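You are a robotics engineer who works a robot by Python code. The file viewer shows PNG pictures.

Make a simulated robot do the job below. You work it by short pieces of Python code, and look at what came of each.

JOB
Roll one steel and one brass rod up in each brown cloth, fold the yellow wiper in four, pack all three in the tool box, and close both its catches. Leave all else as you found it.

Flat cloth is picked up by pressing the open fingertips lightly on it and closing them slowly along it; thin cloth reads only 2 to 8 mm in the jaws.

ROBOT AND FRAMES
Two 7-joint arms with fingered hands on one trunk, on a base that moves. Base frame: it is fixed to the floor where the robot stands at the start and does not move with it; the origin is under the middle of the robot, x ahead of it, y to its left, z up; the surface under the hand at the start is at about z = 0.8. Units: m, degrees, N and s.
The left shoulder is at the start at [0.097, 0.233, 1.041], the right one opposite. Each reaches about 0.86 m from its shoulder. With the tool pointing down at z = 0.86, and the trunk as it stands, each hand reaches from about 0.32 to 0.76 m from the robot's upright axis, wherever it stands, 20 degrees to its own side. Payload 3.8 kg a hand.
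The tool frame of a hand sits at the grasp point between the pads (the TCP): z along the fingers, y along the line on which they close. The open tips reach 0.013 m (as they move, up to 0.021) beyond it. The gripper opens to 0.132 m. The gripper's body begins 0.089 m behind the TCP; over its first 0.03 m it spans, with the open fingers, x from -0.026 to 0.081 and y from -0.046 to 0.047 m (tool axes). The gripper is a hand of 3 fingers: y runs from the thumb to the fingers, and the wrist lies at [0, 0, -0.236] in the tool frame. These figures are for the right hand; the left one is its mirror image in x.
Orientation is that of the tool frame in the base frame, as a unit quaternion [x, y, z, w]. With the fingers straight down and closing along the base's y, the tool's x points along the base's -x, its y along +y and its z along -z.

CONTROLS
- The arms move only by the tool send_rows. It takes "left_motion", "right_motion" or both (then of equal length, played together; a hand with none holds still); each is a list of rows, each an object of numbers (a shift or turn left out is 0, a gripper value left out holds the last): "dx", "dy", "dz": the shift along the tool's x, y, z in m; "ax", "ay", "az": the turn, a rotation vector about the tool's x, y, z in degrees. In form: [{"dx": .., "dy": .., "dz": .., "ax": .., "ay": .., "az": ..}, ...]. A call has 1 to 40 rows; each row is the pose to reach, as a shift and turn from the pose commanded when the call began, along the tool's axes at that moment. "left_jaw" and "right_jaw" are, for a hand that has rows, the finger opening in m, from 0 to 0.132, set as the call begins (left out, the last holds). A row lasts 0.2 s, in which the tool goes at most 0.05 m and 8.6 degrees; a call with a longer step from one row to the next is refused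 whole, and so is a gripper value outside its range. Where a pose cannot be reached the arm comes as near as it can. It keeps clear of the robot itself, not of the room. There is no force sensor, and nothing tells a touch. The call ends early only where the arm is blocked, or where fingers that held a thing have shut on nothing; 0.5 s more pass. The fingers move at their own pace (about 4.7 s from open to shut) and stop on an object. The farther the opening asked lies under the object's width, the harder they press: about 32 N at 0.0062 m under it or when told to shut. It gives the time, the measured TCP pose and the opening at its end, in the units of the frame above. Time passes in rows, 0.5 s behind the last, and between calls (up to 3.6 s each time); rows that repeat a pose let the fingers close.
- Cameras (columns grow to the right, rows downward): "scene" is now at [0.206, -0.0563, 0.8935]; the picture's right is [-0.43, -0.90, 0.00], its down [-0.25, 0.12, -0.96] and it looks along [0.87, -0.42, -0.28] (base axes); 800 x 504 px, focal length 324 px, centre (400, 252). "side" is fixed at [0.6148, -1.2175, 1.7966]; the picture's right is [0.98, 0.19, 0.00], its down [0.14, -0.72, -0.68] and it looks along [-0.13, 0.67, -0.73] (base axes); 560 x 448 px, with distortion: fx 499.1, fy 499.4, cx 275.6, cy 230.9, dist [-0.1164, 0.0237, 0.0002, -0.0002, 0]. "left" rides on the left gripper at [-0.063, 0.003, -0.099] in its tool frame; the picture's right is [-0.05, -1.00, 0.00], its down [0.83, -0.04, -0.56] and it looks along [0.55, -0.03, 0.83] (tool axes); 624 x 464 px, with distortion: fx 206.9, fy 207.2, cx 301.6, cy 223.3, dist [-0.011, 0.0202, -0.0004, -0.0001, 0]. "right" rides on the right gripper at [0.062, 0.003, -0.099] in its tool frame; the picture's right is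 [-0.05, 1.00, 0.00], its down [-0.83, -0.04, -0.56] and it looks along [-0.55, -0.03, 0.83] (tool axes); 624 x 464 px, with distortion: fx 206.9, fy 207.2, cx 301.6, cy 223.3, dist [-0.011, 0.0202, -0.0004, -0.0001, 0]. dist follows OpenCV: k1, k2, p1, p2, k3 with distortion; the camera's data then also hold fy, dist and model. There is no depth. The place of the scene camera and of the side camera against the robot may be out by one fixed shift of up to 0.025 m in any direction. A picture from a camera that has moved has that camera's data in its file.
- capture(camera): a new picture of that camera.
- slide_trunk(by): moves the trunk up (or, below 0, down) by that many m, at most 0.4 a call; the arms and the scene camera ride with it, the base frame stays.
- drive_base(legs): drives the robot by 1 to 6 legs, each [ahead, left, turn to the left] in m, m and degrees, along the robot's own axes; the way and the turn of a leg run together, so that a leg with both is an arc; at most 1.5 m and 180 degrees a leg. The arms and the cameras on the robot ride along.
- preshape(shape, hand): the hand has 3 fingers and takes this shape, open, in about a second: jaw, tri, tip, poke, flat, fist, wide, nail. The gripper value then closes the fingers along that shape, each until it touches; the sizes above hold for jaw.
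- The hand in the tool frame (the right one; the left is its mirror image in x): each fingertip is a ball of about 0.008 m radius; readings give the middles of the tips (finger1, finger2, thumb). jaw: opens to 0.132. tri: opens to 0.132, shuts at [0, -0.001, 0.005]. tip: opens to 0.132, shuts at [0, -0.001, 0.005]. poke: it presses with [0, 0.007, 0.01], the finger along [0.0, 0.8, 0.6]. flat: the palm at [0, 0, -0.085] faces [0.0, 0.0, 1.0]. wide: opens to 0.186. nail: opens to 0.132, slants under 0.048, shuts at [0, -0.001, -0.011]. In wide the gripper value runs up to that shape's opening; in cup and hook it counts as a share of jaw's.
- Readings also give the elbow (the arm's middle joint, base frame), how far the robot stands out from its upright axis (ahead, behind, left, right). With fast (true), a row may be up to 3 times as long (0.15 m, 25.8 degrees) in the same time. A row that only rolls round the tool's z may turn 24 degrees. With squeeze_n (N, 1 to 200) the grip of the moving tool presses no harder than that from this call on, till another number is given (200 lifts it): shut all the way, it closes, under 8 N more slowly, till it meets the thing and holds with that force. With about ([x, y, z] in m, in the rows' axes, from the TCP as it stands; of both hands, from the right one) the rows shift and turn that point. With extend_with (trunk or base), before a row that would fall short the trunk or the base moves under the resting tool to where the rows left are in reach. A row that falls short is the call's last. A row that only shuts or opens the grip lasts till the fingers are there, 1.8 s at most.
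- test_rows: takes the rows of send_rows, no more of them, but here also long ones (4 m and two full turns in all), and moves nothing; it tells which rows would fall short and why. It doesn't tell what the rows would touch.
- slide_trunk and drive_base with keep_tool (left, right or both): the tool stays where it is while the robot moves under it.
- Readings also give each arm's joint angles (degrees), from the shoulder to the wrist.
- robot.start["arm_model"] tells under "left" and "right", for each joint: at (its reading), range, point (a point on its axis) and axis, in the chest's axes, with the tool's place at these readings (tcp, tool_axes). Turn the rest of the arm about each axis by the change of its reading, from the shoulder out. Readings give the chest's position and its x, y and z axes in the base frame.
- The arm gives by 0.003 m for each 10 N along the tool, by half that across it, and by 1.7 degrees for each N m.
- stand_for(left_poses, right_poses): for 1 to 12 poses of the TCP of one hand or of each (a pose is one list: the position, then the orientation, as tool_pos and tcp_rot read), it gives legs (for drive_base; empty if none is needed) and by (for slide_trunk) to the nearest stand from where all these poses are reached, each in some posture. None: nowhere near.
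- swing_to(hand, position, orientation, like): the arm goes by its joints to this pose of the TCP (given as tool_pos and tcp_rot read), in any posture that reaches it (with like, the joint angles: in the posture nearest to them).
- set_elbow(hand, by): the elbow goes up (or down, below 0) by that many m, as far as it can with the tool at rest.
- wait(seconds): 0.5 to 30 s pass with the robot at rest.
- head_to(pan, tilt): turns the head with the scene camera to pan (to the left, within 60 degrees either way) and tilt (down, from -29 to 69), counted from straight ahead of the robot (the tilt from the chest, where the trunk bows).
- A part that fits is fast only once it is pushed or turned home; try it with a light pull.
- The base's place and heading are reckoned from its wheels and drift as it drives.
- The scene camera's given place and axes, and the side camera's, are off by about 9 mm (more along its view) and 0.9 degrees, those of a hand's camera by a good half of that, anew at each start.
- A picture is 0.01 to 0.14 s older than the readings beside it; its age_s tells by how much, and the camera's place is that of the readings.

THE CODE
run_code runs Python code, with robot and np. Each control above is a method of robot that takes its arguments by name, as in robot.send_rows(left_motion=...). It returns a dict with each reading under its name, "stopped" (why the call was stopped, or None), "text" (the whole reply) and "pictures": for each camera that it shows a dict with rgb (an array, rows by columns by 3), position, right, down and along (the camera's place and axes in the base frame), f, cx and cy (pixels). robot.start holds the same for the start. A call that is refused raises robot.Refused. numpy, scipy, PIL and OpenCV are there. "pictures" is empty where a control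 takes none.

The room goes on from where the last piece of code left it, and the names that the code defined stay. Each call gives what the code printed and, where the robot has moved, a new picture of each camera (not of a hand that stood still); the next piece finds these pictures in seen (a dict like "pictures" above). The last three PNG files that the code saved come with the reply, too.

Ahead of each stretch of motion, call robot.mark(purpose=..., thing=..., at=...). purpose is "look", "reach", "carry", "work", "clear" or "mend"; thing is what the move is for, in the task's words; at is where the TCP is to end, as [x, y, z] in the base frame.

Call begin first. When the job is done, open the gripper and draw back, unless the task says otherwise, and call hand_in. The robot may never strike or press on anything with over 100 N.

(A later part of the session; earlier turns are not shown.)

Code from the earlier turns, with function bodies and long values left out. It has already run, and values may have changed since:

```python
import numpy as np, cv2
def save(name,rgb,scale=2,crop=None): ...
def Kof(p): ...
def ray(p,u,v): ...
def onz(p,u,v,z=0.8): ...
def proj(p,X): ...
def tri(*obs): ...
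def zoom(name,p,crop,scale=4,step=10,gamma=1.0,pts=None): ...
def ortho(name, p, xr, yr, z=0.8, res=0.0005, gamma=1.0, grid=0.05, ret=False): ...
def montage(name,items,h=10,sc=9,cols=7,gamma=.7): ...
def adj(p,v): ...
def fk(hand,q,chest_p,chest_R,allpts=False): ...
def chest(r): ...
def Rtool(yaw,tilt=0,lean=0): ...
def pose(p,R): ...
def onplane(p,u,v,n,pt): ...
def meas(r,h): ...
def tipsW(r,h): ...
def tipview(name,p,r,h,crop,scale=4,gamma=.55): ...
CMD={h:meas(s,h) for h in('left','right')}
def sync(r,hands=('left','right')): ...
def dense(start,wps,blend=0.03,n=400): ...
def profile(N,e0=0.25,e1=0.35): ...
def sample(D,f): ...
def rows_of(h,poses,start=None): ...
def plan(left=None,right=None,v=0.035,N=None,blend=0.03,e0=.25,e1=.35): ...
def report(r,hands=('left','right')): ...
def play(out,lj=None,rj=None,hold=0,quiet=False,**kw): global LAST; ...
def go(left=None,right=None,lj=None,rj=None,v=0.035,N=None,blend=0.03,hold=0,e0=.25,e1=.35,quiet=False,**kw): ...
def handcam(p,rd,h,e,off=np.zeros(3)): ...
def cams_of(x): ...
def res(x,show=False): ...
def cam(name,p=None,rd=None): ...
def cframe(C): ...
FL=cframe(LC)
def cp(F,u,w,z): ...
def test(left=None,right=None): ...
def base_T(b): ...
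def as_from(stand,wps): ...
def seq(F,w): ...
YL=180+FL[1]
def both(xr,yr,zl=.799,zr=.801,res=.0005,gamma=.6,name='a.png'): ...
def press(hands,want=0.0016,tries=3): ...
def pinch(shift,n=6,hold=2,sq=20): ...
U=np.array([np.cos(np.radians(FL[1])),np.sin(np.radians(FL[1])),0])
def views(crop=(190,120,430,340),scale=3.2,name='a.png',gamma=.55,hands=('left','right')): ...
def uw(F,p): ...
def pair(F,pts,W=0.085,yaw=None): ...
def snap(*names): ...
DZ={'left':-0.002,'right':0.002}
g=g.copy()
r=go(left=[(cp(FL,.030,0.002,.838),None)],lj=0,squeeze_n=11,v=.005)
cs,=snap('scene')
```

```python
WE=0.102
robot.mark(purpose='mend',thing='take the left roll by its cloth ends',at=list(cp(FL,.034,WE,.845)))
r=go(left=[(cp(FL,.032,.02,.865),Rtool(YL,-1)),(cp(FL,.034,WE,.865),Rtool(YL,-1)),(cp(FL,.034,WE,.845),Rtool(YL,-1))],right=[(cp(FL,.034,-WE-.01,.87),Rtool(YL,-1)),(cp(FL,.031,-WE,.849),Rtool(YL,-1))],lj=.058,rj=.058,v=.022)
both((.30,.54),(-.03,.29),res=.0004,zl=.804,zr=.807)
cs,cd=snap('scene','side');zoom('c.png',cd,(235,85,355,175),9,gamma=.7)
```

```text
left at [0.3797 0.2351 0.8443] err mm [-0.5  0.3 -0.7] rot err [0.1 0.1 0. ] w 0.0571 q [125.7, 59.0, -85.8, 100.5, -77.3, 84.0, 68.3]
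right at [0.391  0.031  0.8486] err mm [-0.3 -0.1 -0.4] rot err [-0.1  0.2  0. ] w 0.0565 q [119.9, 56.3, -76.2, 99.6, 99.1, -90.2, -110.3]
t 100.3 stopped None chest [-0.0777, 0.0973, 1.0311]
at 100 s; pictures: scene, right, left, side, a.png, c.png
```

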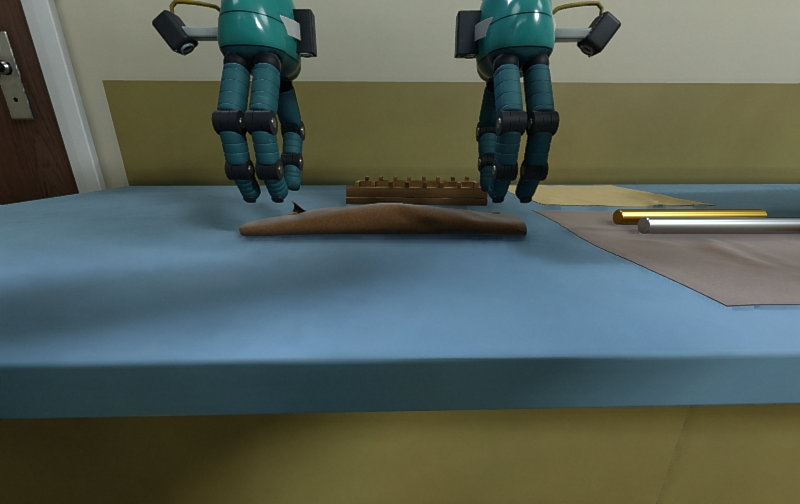

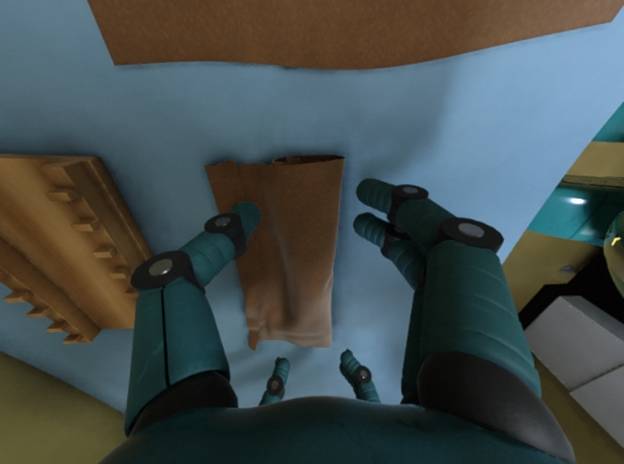

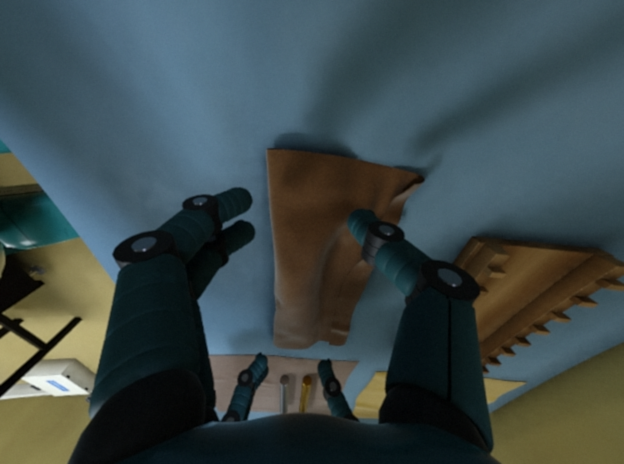

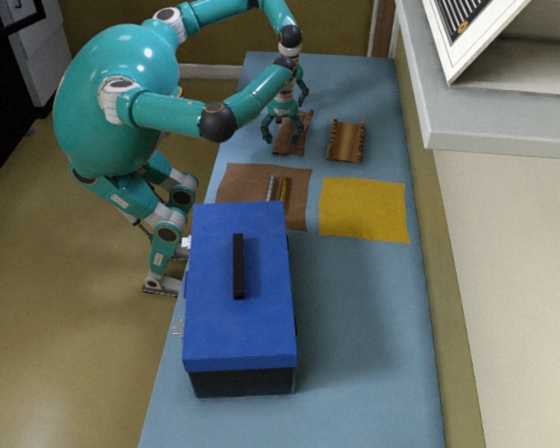

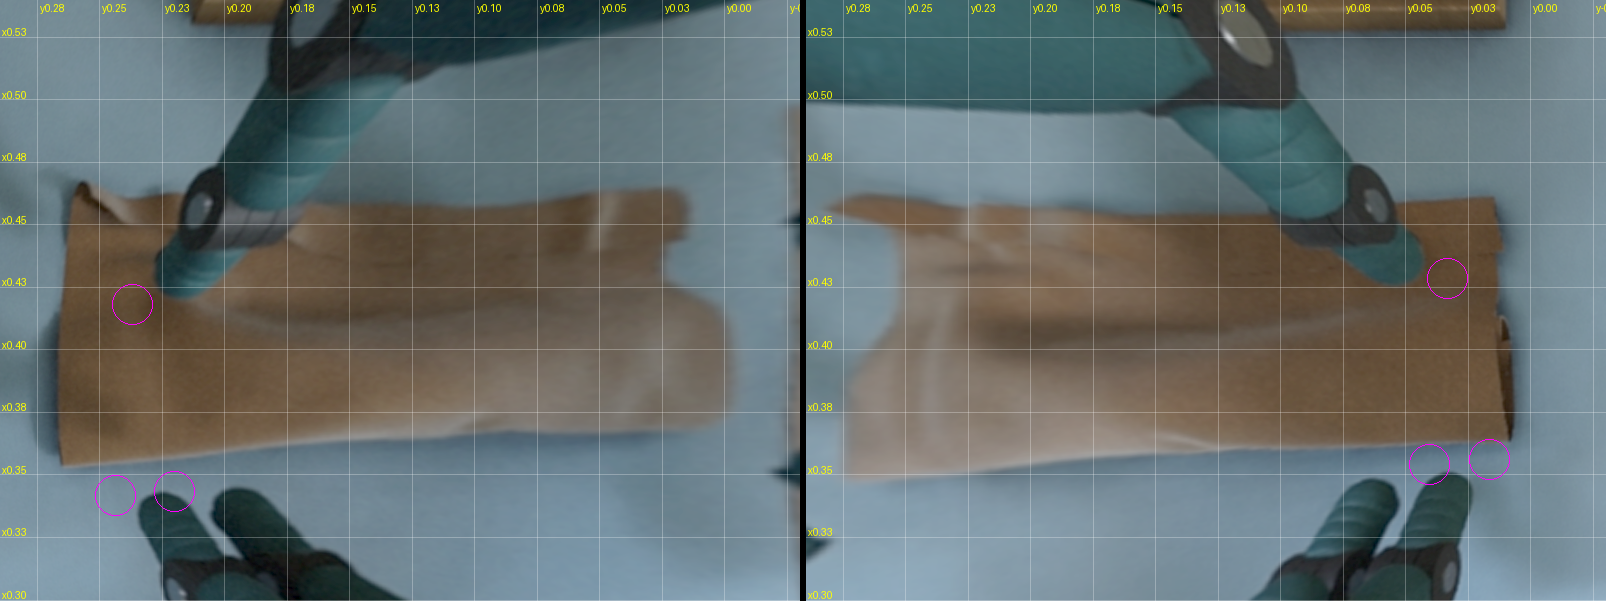

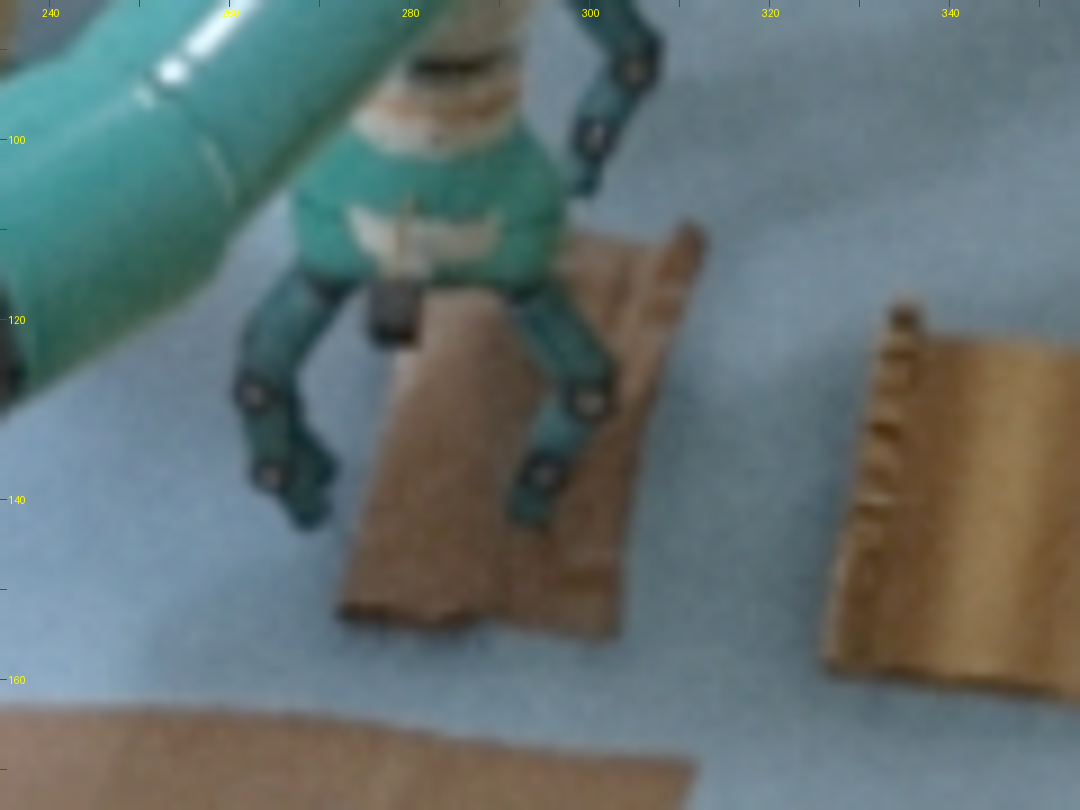

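```python
pl=np.array([.383,.236,.8095]);pr=np.array([.3885,.033,.8135])
robot.mark(purpose='reach',thing='ends of the left roll',at=list(pl))
r=go(left=[(pl,None)],right=[(pr,None)],v=.010)
press(['left','right'],want=.0012)
robot.mark(purpose='work',thing='pinch the ends of the left roll',at=list(pl))
r=pinch({'left':U*0,'right':U*0},n=8,hold=2,sq=32)
print(r['left_fingertips'],r['right_fingertips']);views()
cs,=snap('scene');zoom('b.png',cs,(200,120,580,270),3.6,gamma=.7)
```

```text
left at [0.3826 0.2357 0.8104] err mm [-0.4 -0.3  0.9] rot err [ 0.  -0.2  0. ] w 0.0574 q [122.9, 57.9, -88.0, 100.3, -80.2, 80.3, 68.3]
right at [0.388  0.0332 0.8155] err mm [-0.5  0.2  2. ] rot err [ 0.  -0.2  0. ] w 0.0567 q [116.4, 55.4, -77.4, 100.9, 95.5, -87.2, -109.1]
t 101.7 stopped None chest [-0.078, 0.0972, 1.0324]
left at [0.3823 0.2343 0.8121] err mm [-0.7 -1.7  2.6] rot err [-0.2 -0.1 -0.2] w 0.0 q [123.0, 57.9, -87.9, 100.3, -79.9, 80.3, 68.1]
right at [0.3874 0.035  0.8156] err mm [-1.1  2.   2.1] rot err [0.3 0.1 0.2] w 0.0 q [116.5, 55.3, -77.3, 100.7, 95.7, -87.1, -109.3]
t 106.5 stopped None chest [-0.078, 0.0973, 1.0323]
[[-0.0117, 0.0048, 0.0061], [0.012, 0.0046, 0.0055], [0.0004, -0.0106, 0.0053]] [[0.0118, 0.001, 0.0056], [-0.0116, 0.0015, 0.0053], [-0.0001, -0.0106, 0.0036]]
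at 108 s; pictures: scene, right, left, side, a.png, b.png
```

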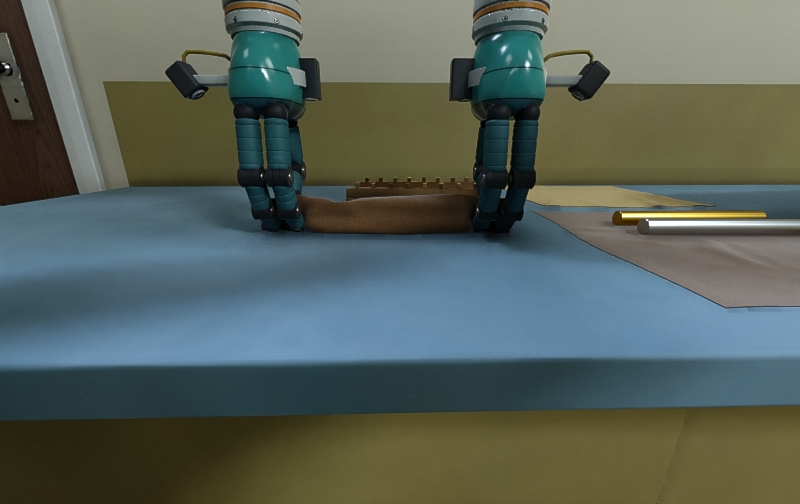

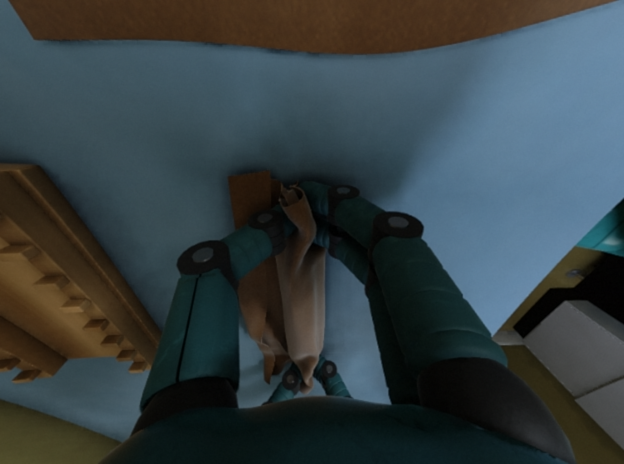

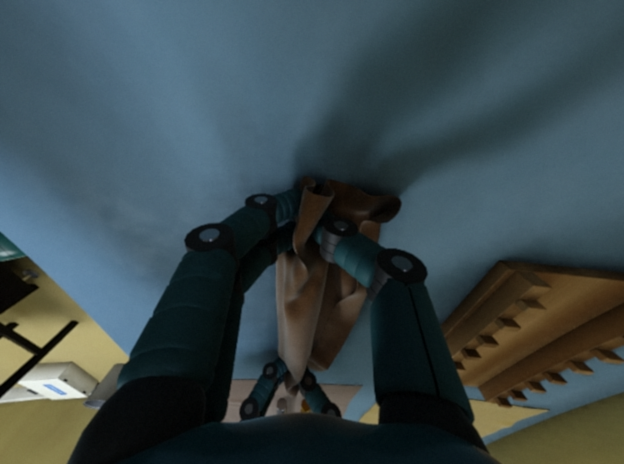

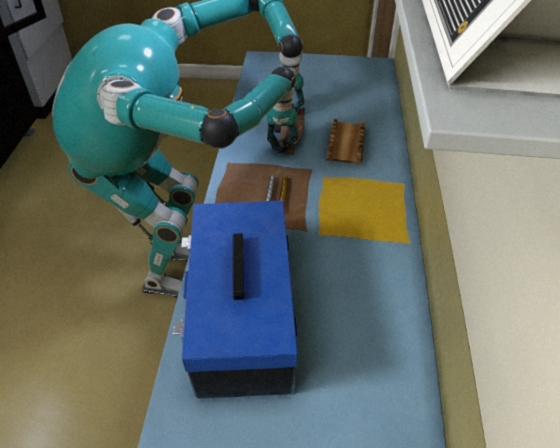

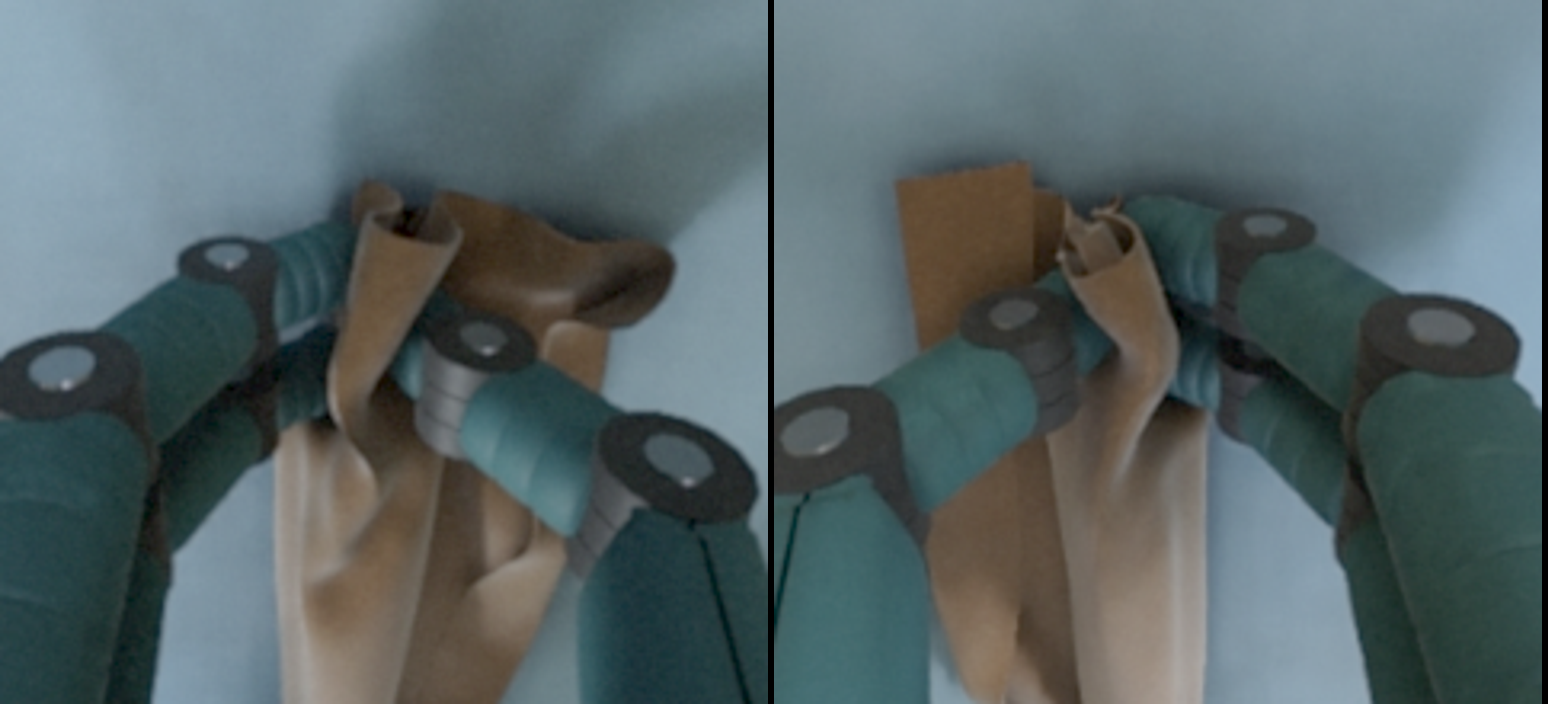

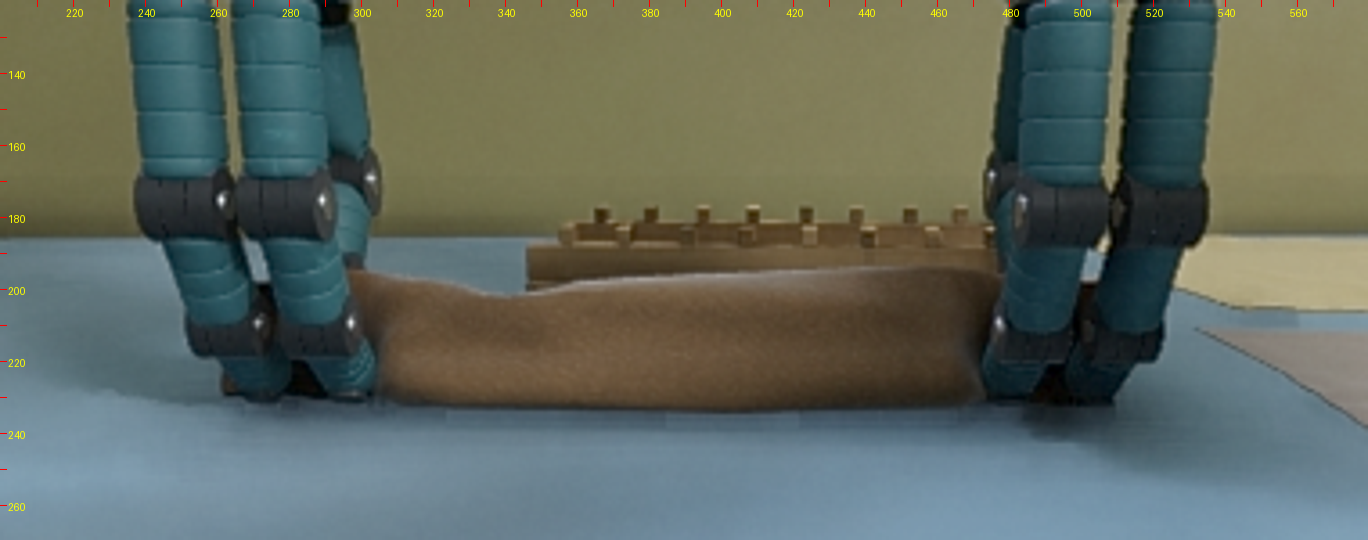

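```python
def ends(F,pts):
    """pts: (u,w,z,tilt)"""
    y=180+F[1]
    return dict(left=[(cp(F,u+.002,w,z+DZ['left']),Rtool(y,t)) for u,w,z,t in pts],right=[(cp(F,u-.002,-w,z+DZ['right']),Rtool(y,t)) for u,w,z,t in pts])
print(uw(FL,CMD['left'][0]),uw(FL,CMD['right'][0]))
robot.mark(purpose='work',thing='roll the loose end under the left roll',at=list(cp(FL,.025,.096,.845)))
r=go(**ends(FL,[(.032,.099,.822,-1),(.025,.0955,.845,-1)]),v=.006,blend=.01)
print(r['left_fingertips'],r['right_fingertips']);views()
cs,=snap('scene');zoom('b.png',cs,(200,120,580,270),3.6,gamma=.7)
```

```text
[0.0369 0.103 ] [ 0.0283 -0.0999]
left at [0.374  0.228  0.8421] err mm [ 0.3  0.1 -0.9] rot err [ 0.1  0.1 -0.1] w 0.0 q [125.8, 58.4, -86.1, 101.7, -77.4, 83.4, 69.9]
right at [0.3831 0.0369 0.8464] err mm [ 0.2 -0.1 -0.6] rot err [-0.1  0.2  0.2] w 0.0 q [119.0, 55.6, -75.4, 101.0, 98.4, -90.5, -108.4]
t 111.4 stopped None chest [-0.0774, 0.0972, 1.032]
[[-0.0117, 0.0048, 0.0061], [0.0121, 0.0038, 0.0063], [0.0004, -0.0106, 0.0053]] [[0.0118, 0.001, 0.0056], [-0.0116, 0.0015, 0.0053], [-0.0001, -0.0106, 0.0036]]
at 113 s; pictures: scene, right, left, side, a.png, b.png
```

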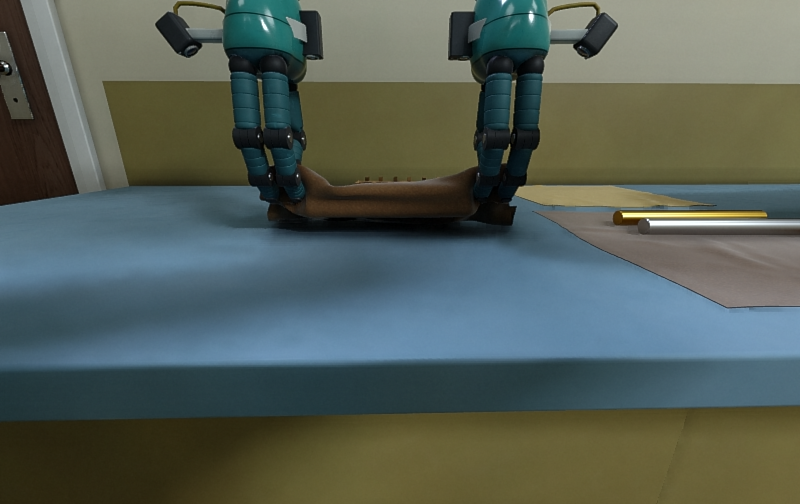

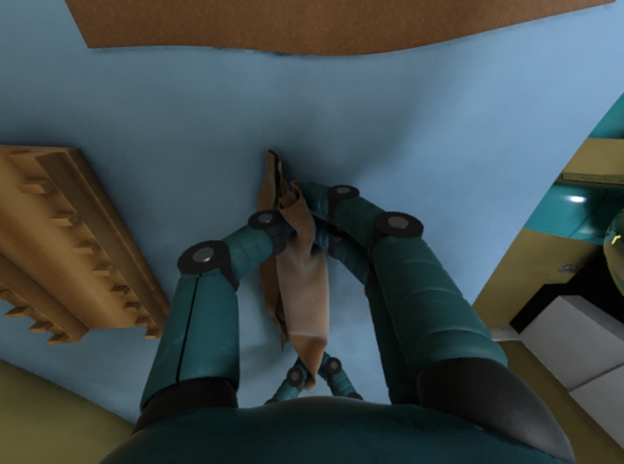

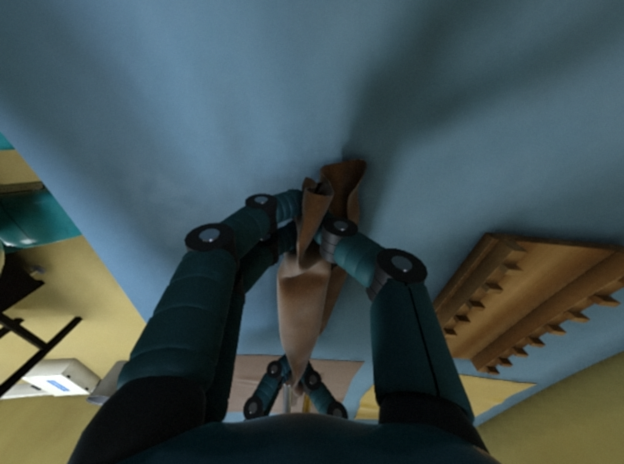

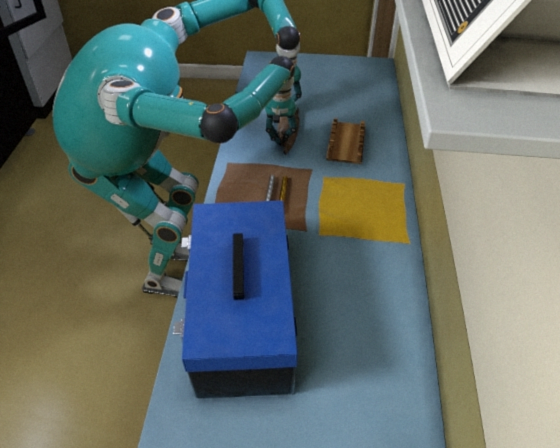

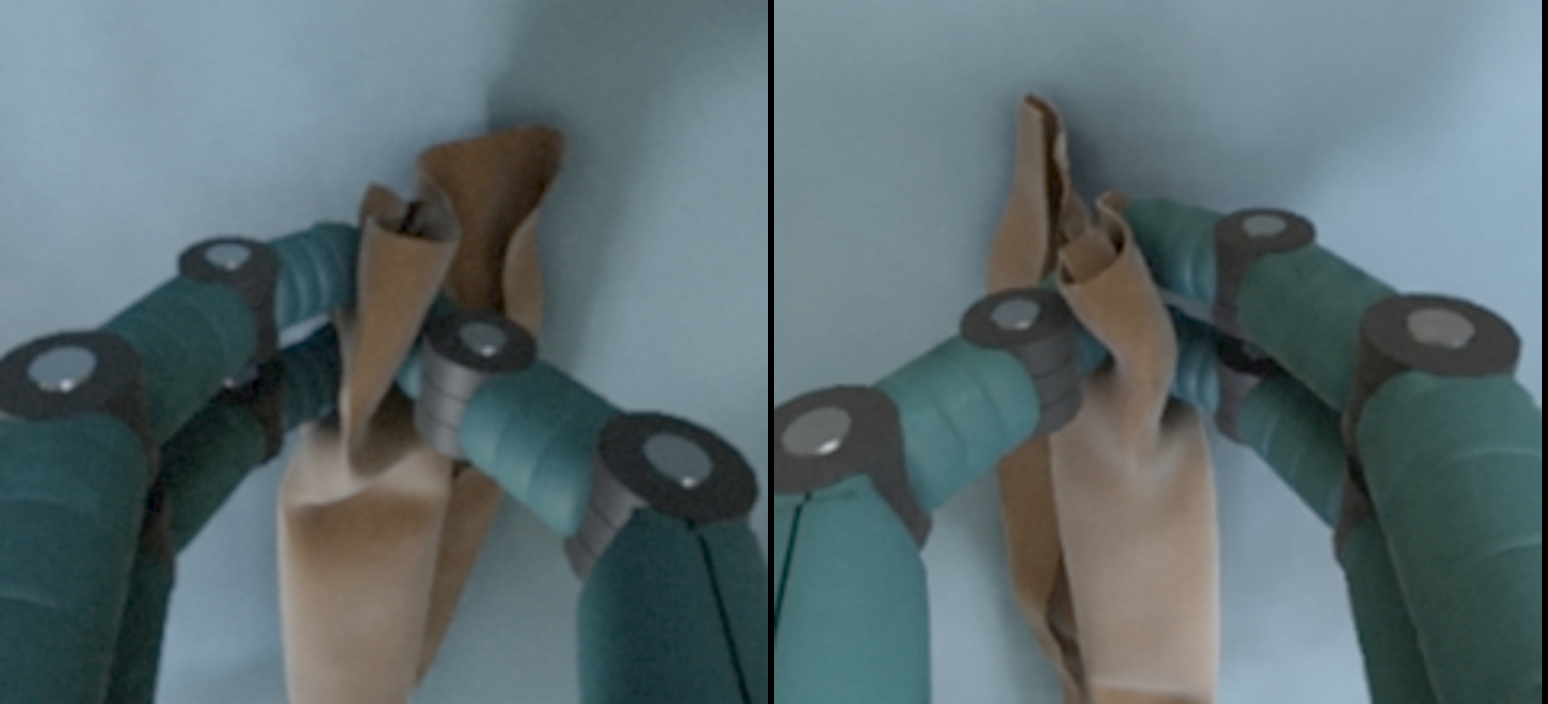

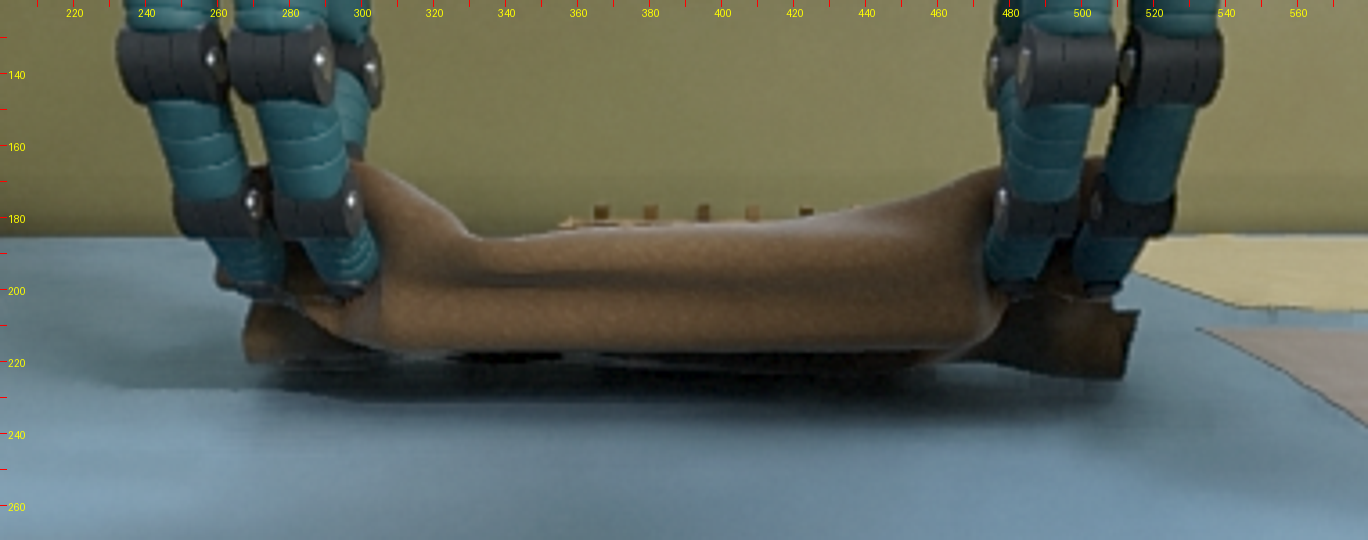

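```python
robot.mark(purpose='work',thing='roll the loose end under the left roll',at=list(cp(FL,.088,.099,.817)))
r=go(**ends(FL,[(.040,.0955,.837,-4),(.075,.0955,.834,-8)]),v=.008,blend=.012)
views()
cs,=snap('scene');zoom('b.png',cs,(220,140,560,250),4,gamma=.6)
```

```text
left at [0.424 0.231 0.832] err mm [ 0.4 -0.3  0. ] rot err [-0.1 -0.1 -0.1] w 0.0 q [123.2, 50.5, -85.8, 80.5, -72.8, 88.7, 56.0]
right at [0.4328 0.0414 0.836 ] err mm [0.  0.9 0. ] rot err [-0.   0.1  0.3] w 0.0 q [118.6, 47.9, -76.7, 79.7, 101.9, -94.4, -122.2]
t 116.4 stopped None chest [-0.0777, 0.0973, 1.0334]
at 118 s; pictures: scene, right, left, side, a.png, b.png
```

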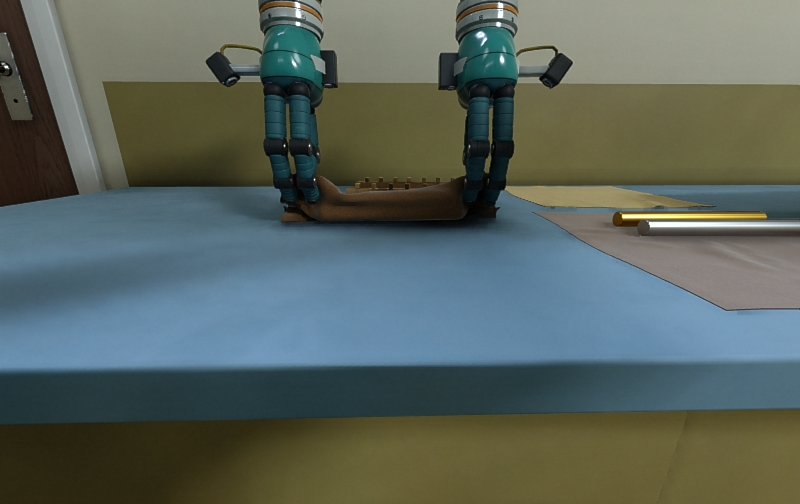

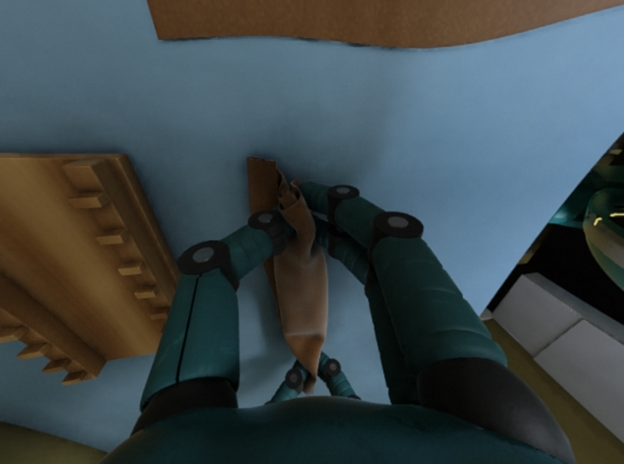

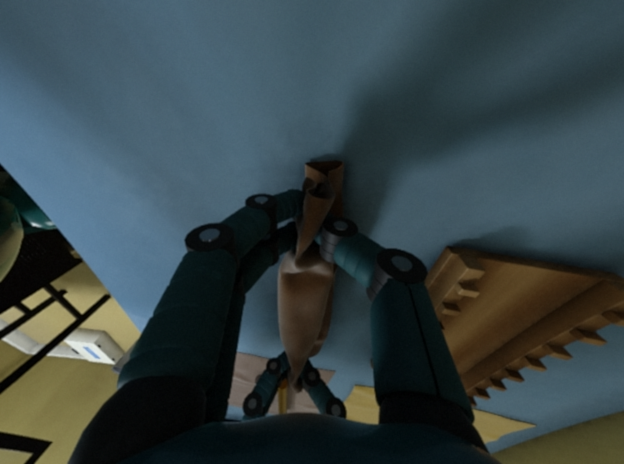

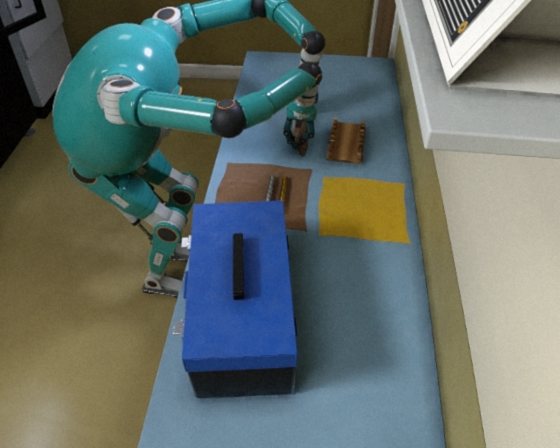

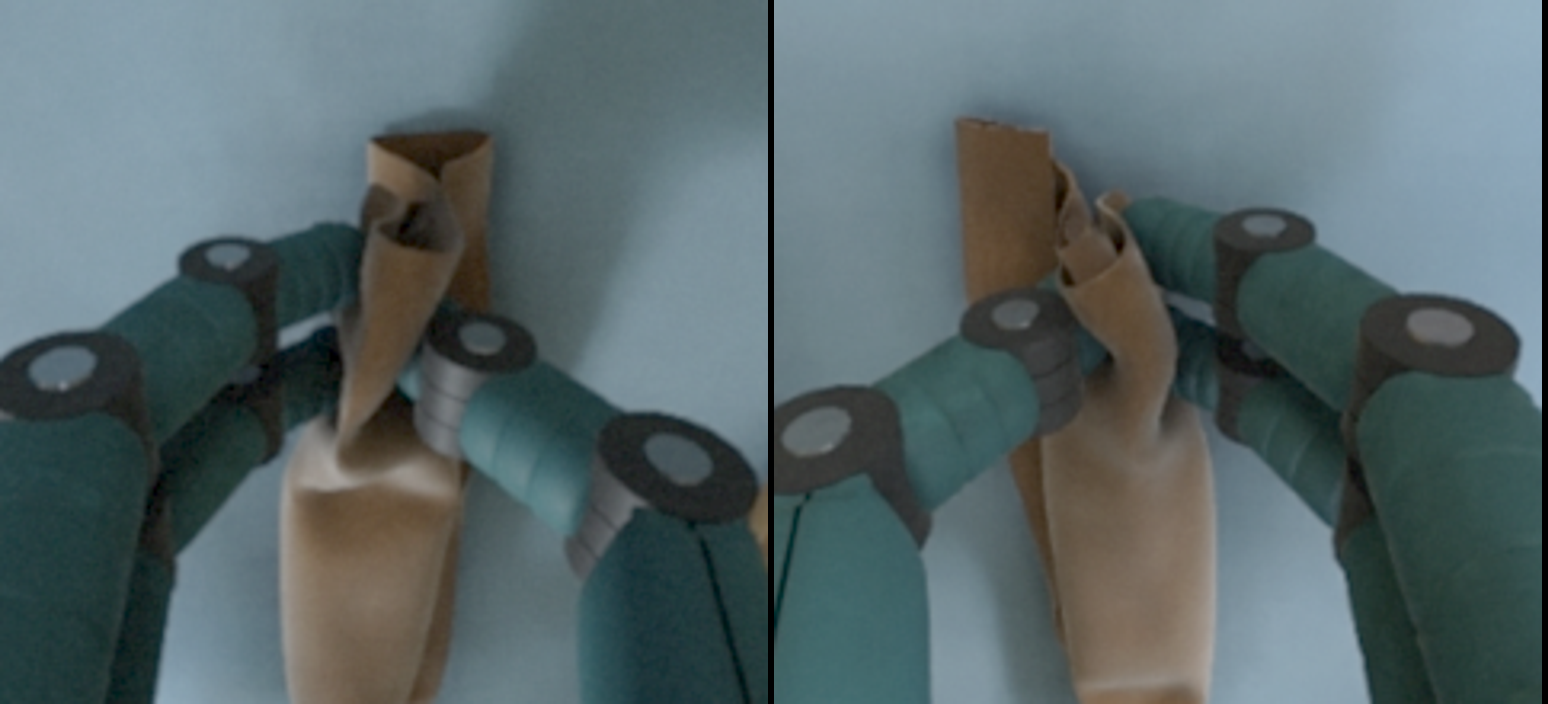

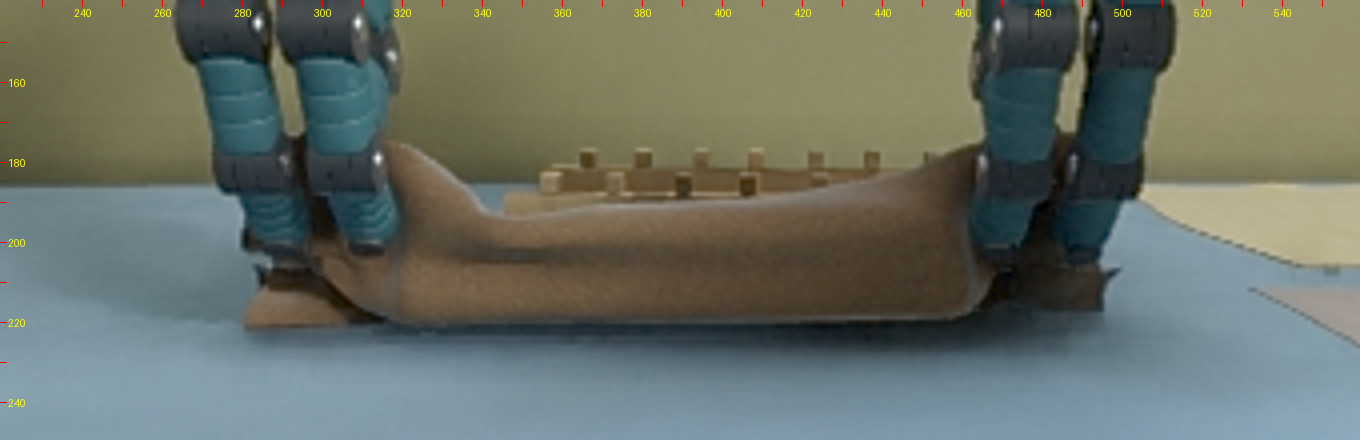

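```python
robot.mark(purpose='mend',thing='loose end of the left roll',at=list(cp(FL,.01,.0955,.88)))
r=go(**ends(FL,[(.04,.0955,.842,-8),(.012,.0955,.88,-12)]),v=.014,blend=.015)
views()
cs,cd=snap('scene','side');zoom('b.png',cs,(220,100,560,250),4,gamma=.6);zoom('c.png',cd,(235,85,355,175),9,gamma=.7)
```

```text
left at [0.3609 0.2273 0.8778] err mm [ 0.2  0.3 -0.2] rot err [-0.1 -0.1  0.1] w 0.0 q [127.8, 56.3, -84.5, 92.6, -65.4, 92.3, 63.9]
right at [0.37   0.0365 0.882 ] err mm [ 0.1  0.4 -0. ] rot err [-0.1 -0.1  0.4] w 0.0 q [122.0, 53.4, -74.4, 91.9, 110.1, -98.4, -113.3]
t 119.6 stopped None chest [-0.0773, 0.0974, 1.0316]
at 120 s; pictures: scene, right, left, side, a.png, b.png, c.png
```

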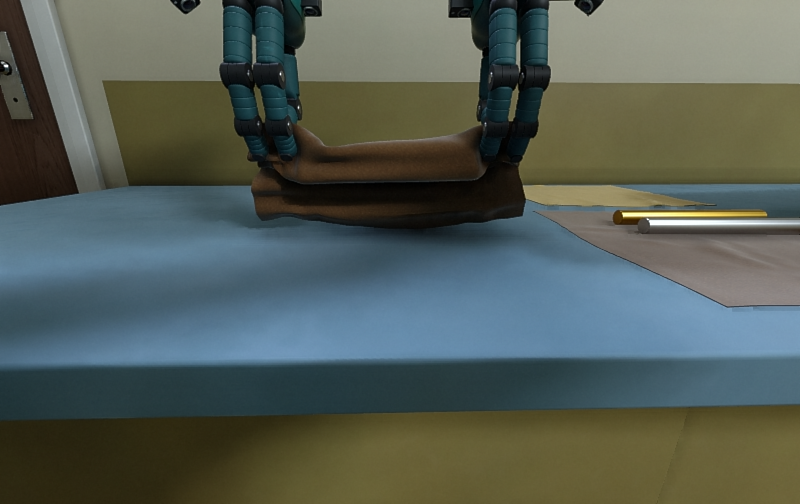

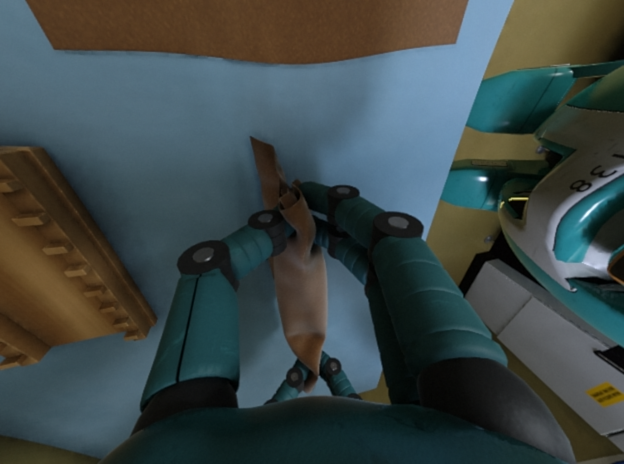

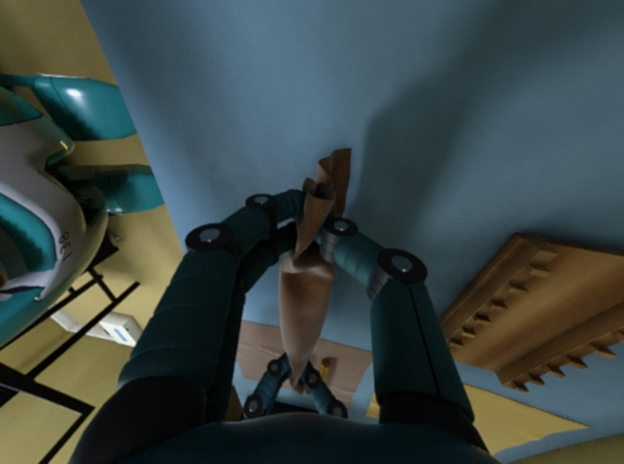

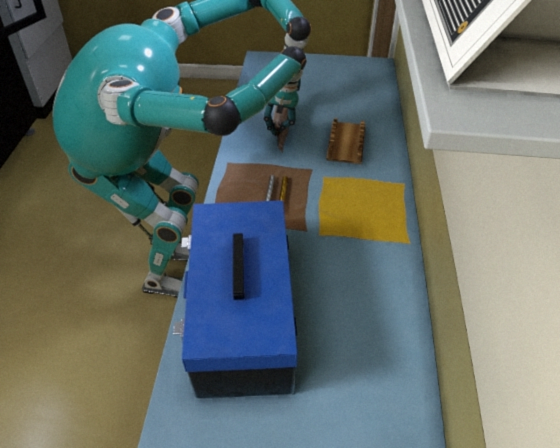

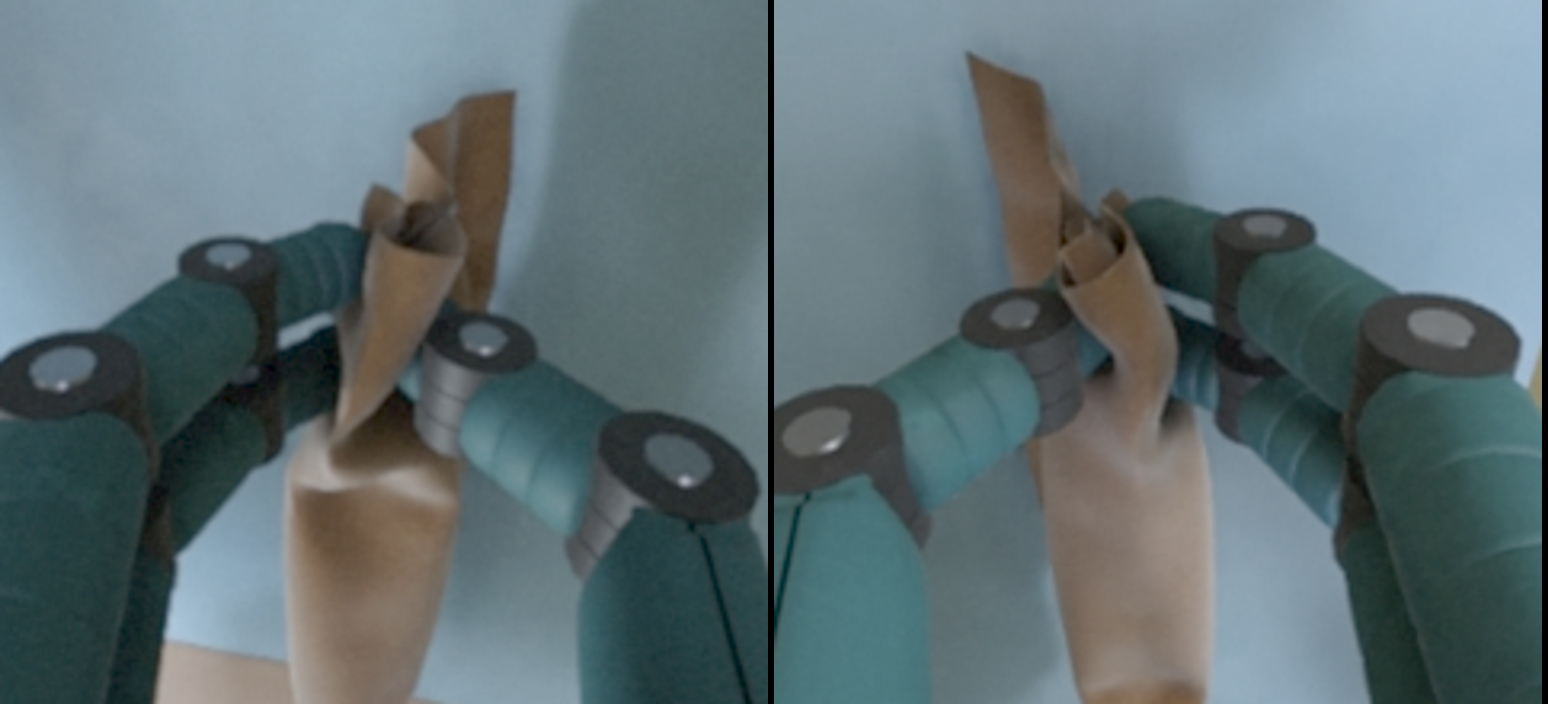

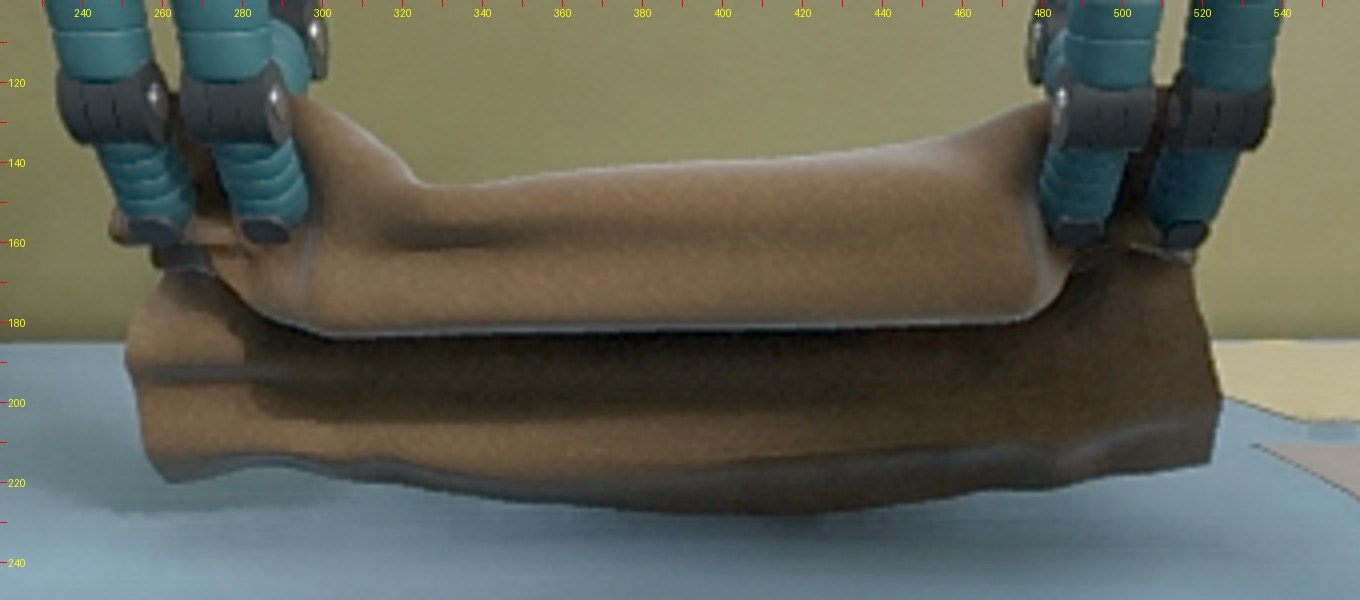

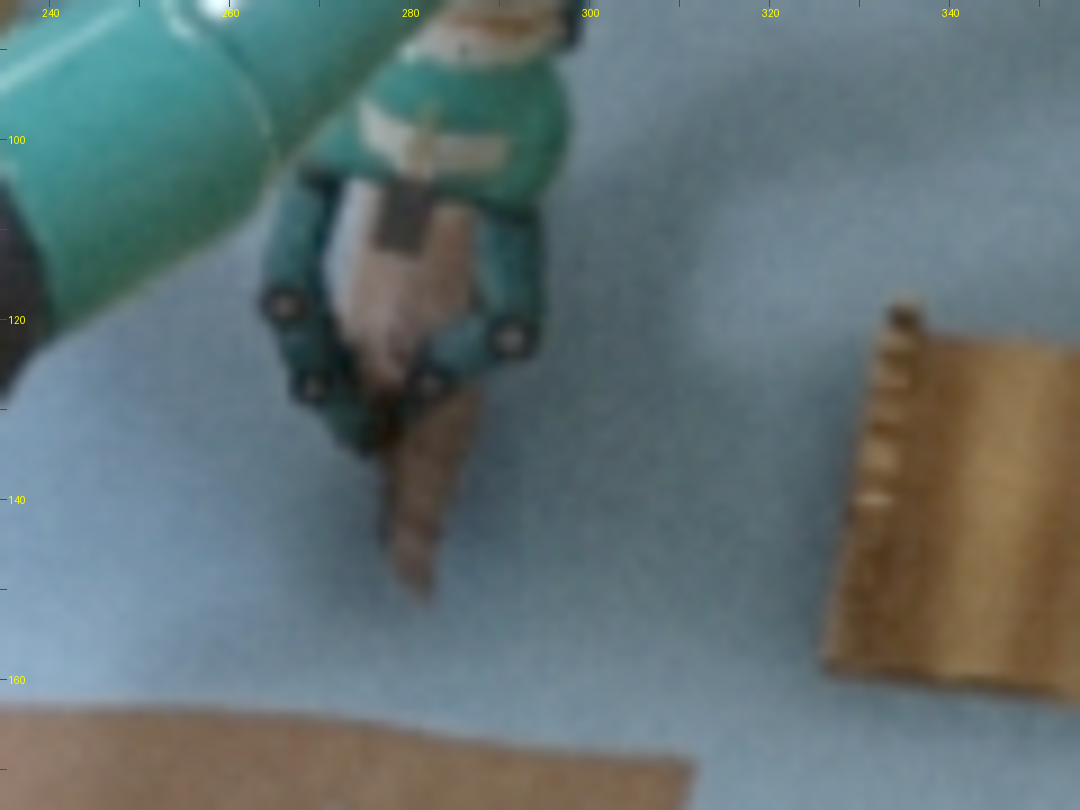

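```python
robot.mark(purpose='work',thing='roll the loose end under the left roll',at=list(cp(FL,.10,.0955,.836)))
r=go(**ends(FL,[(.035,.0955,.869,-18),(.07,.0955,.853,-18)]),v=.014,blend=.015,e1=.15)
views()
cs,cd=snap('scene','side');zoom('b.png',cs,(220,120,560,250),4,gamma=.6);zoom('c.png',cd,(235,85,355,175),9,gamma=.7)
```

```text
left at [0.4183 0.2303 0.8508] err mm [-0.3 -0.7 -0.2] rot err [ 0.1 -0.1  0. ] w 0.0 q [124.3, 45.9, -85.7, 68.4, -65.0, 98.3, 49.9]
right at [0.4275 0.0407 0.8544] err mm [-0.3  0.6 -0.6] rot err [0.  0.1 0.3] w 0.0 q [119.9, 43.5, -75.7, 67.7, 108.7, -103.5, -127.9]
t 121.5 stopped None chest [-0.0773, 0.0973, 1.0316]
at 122 s; pictures: scene, right, left, side, a.png, b.png, c.png
```

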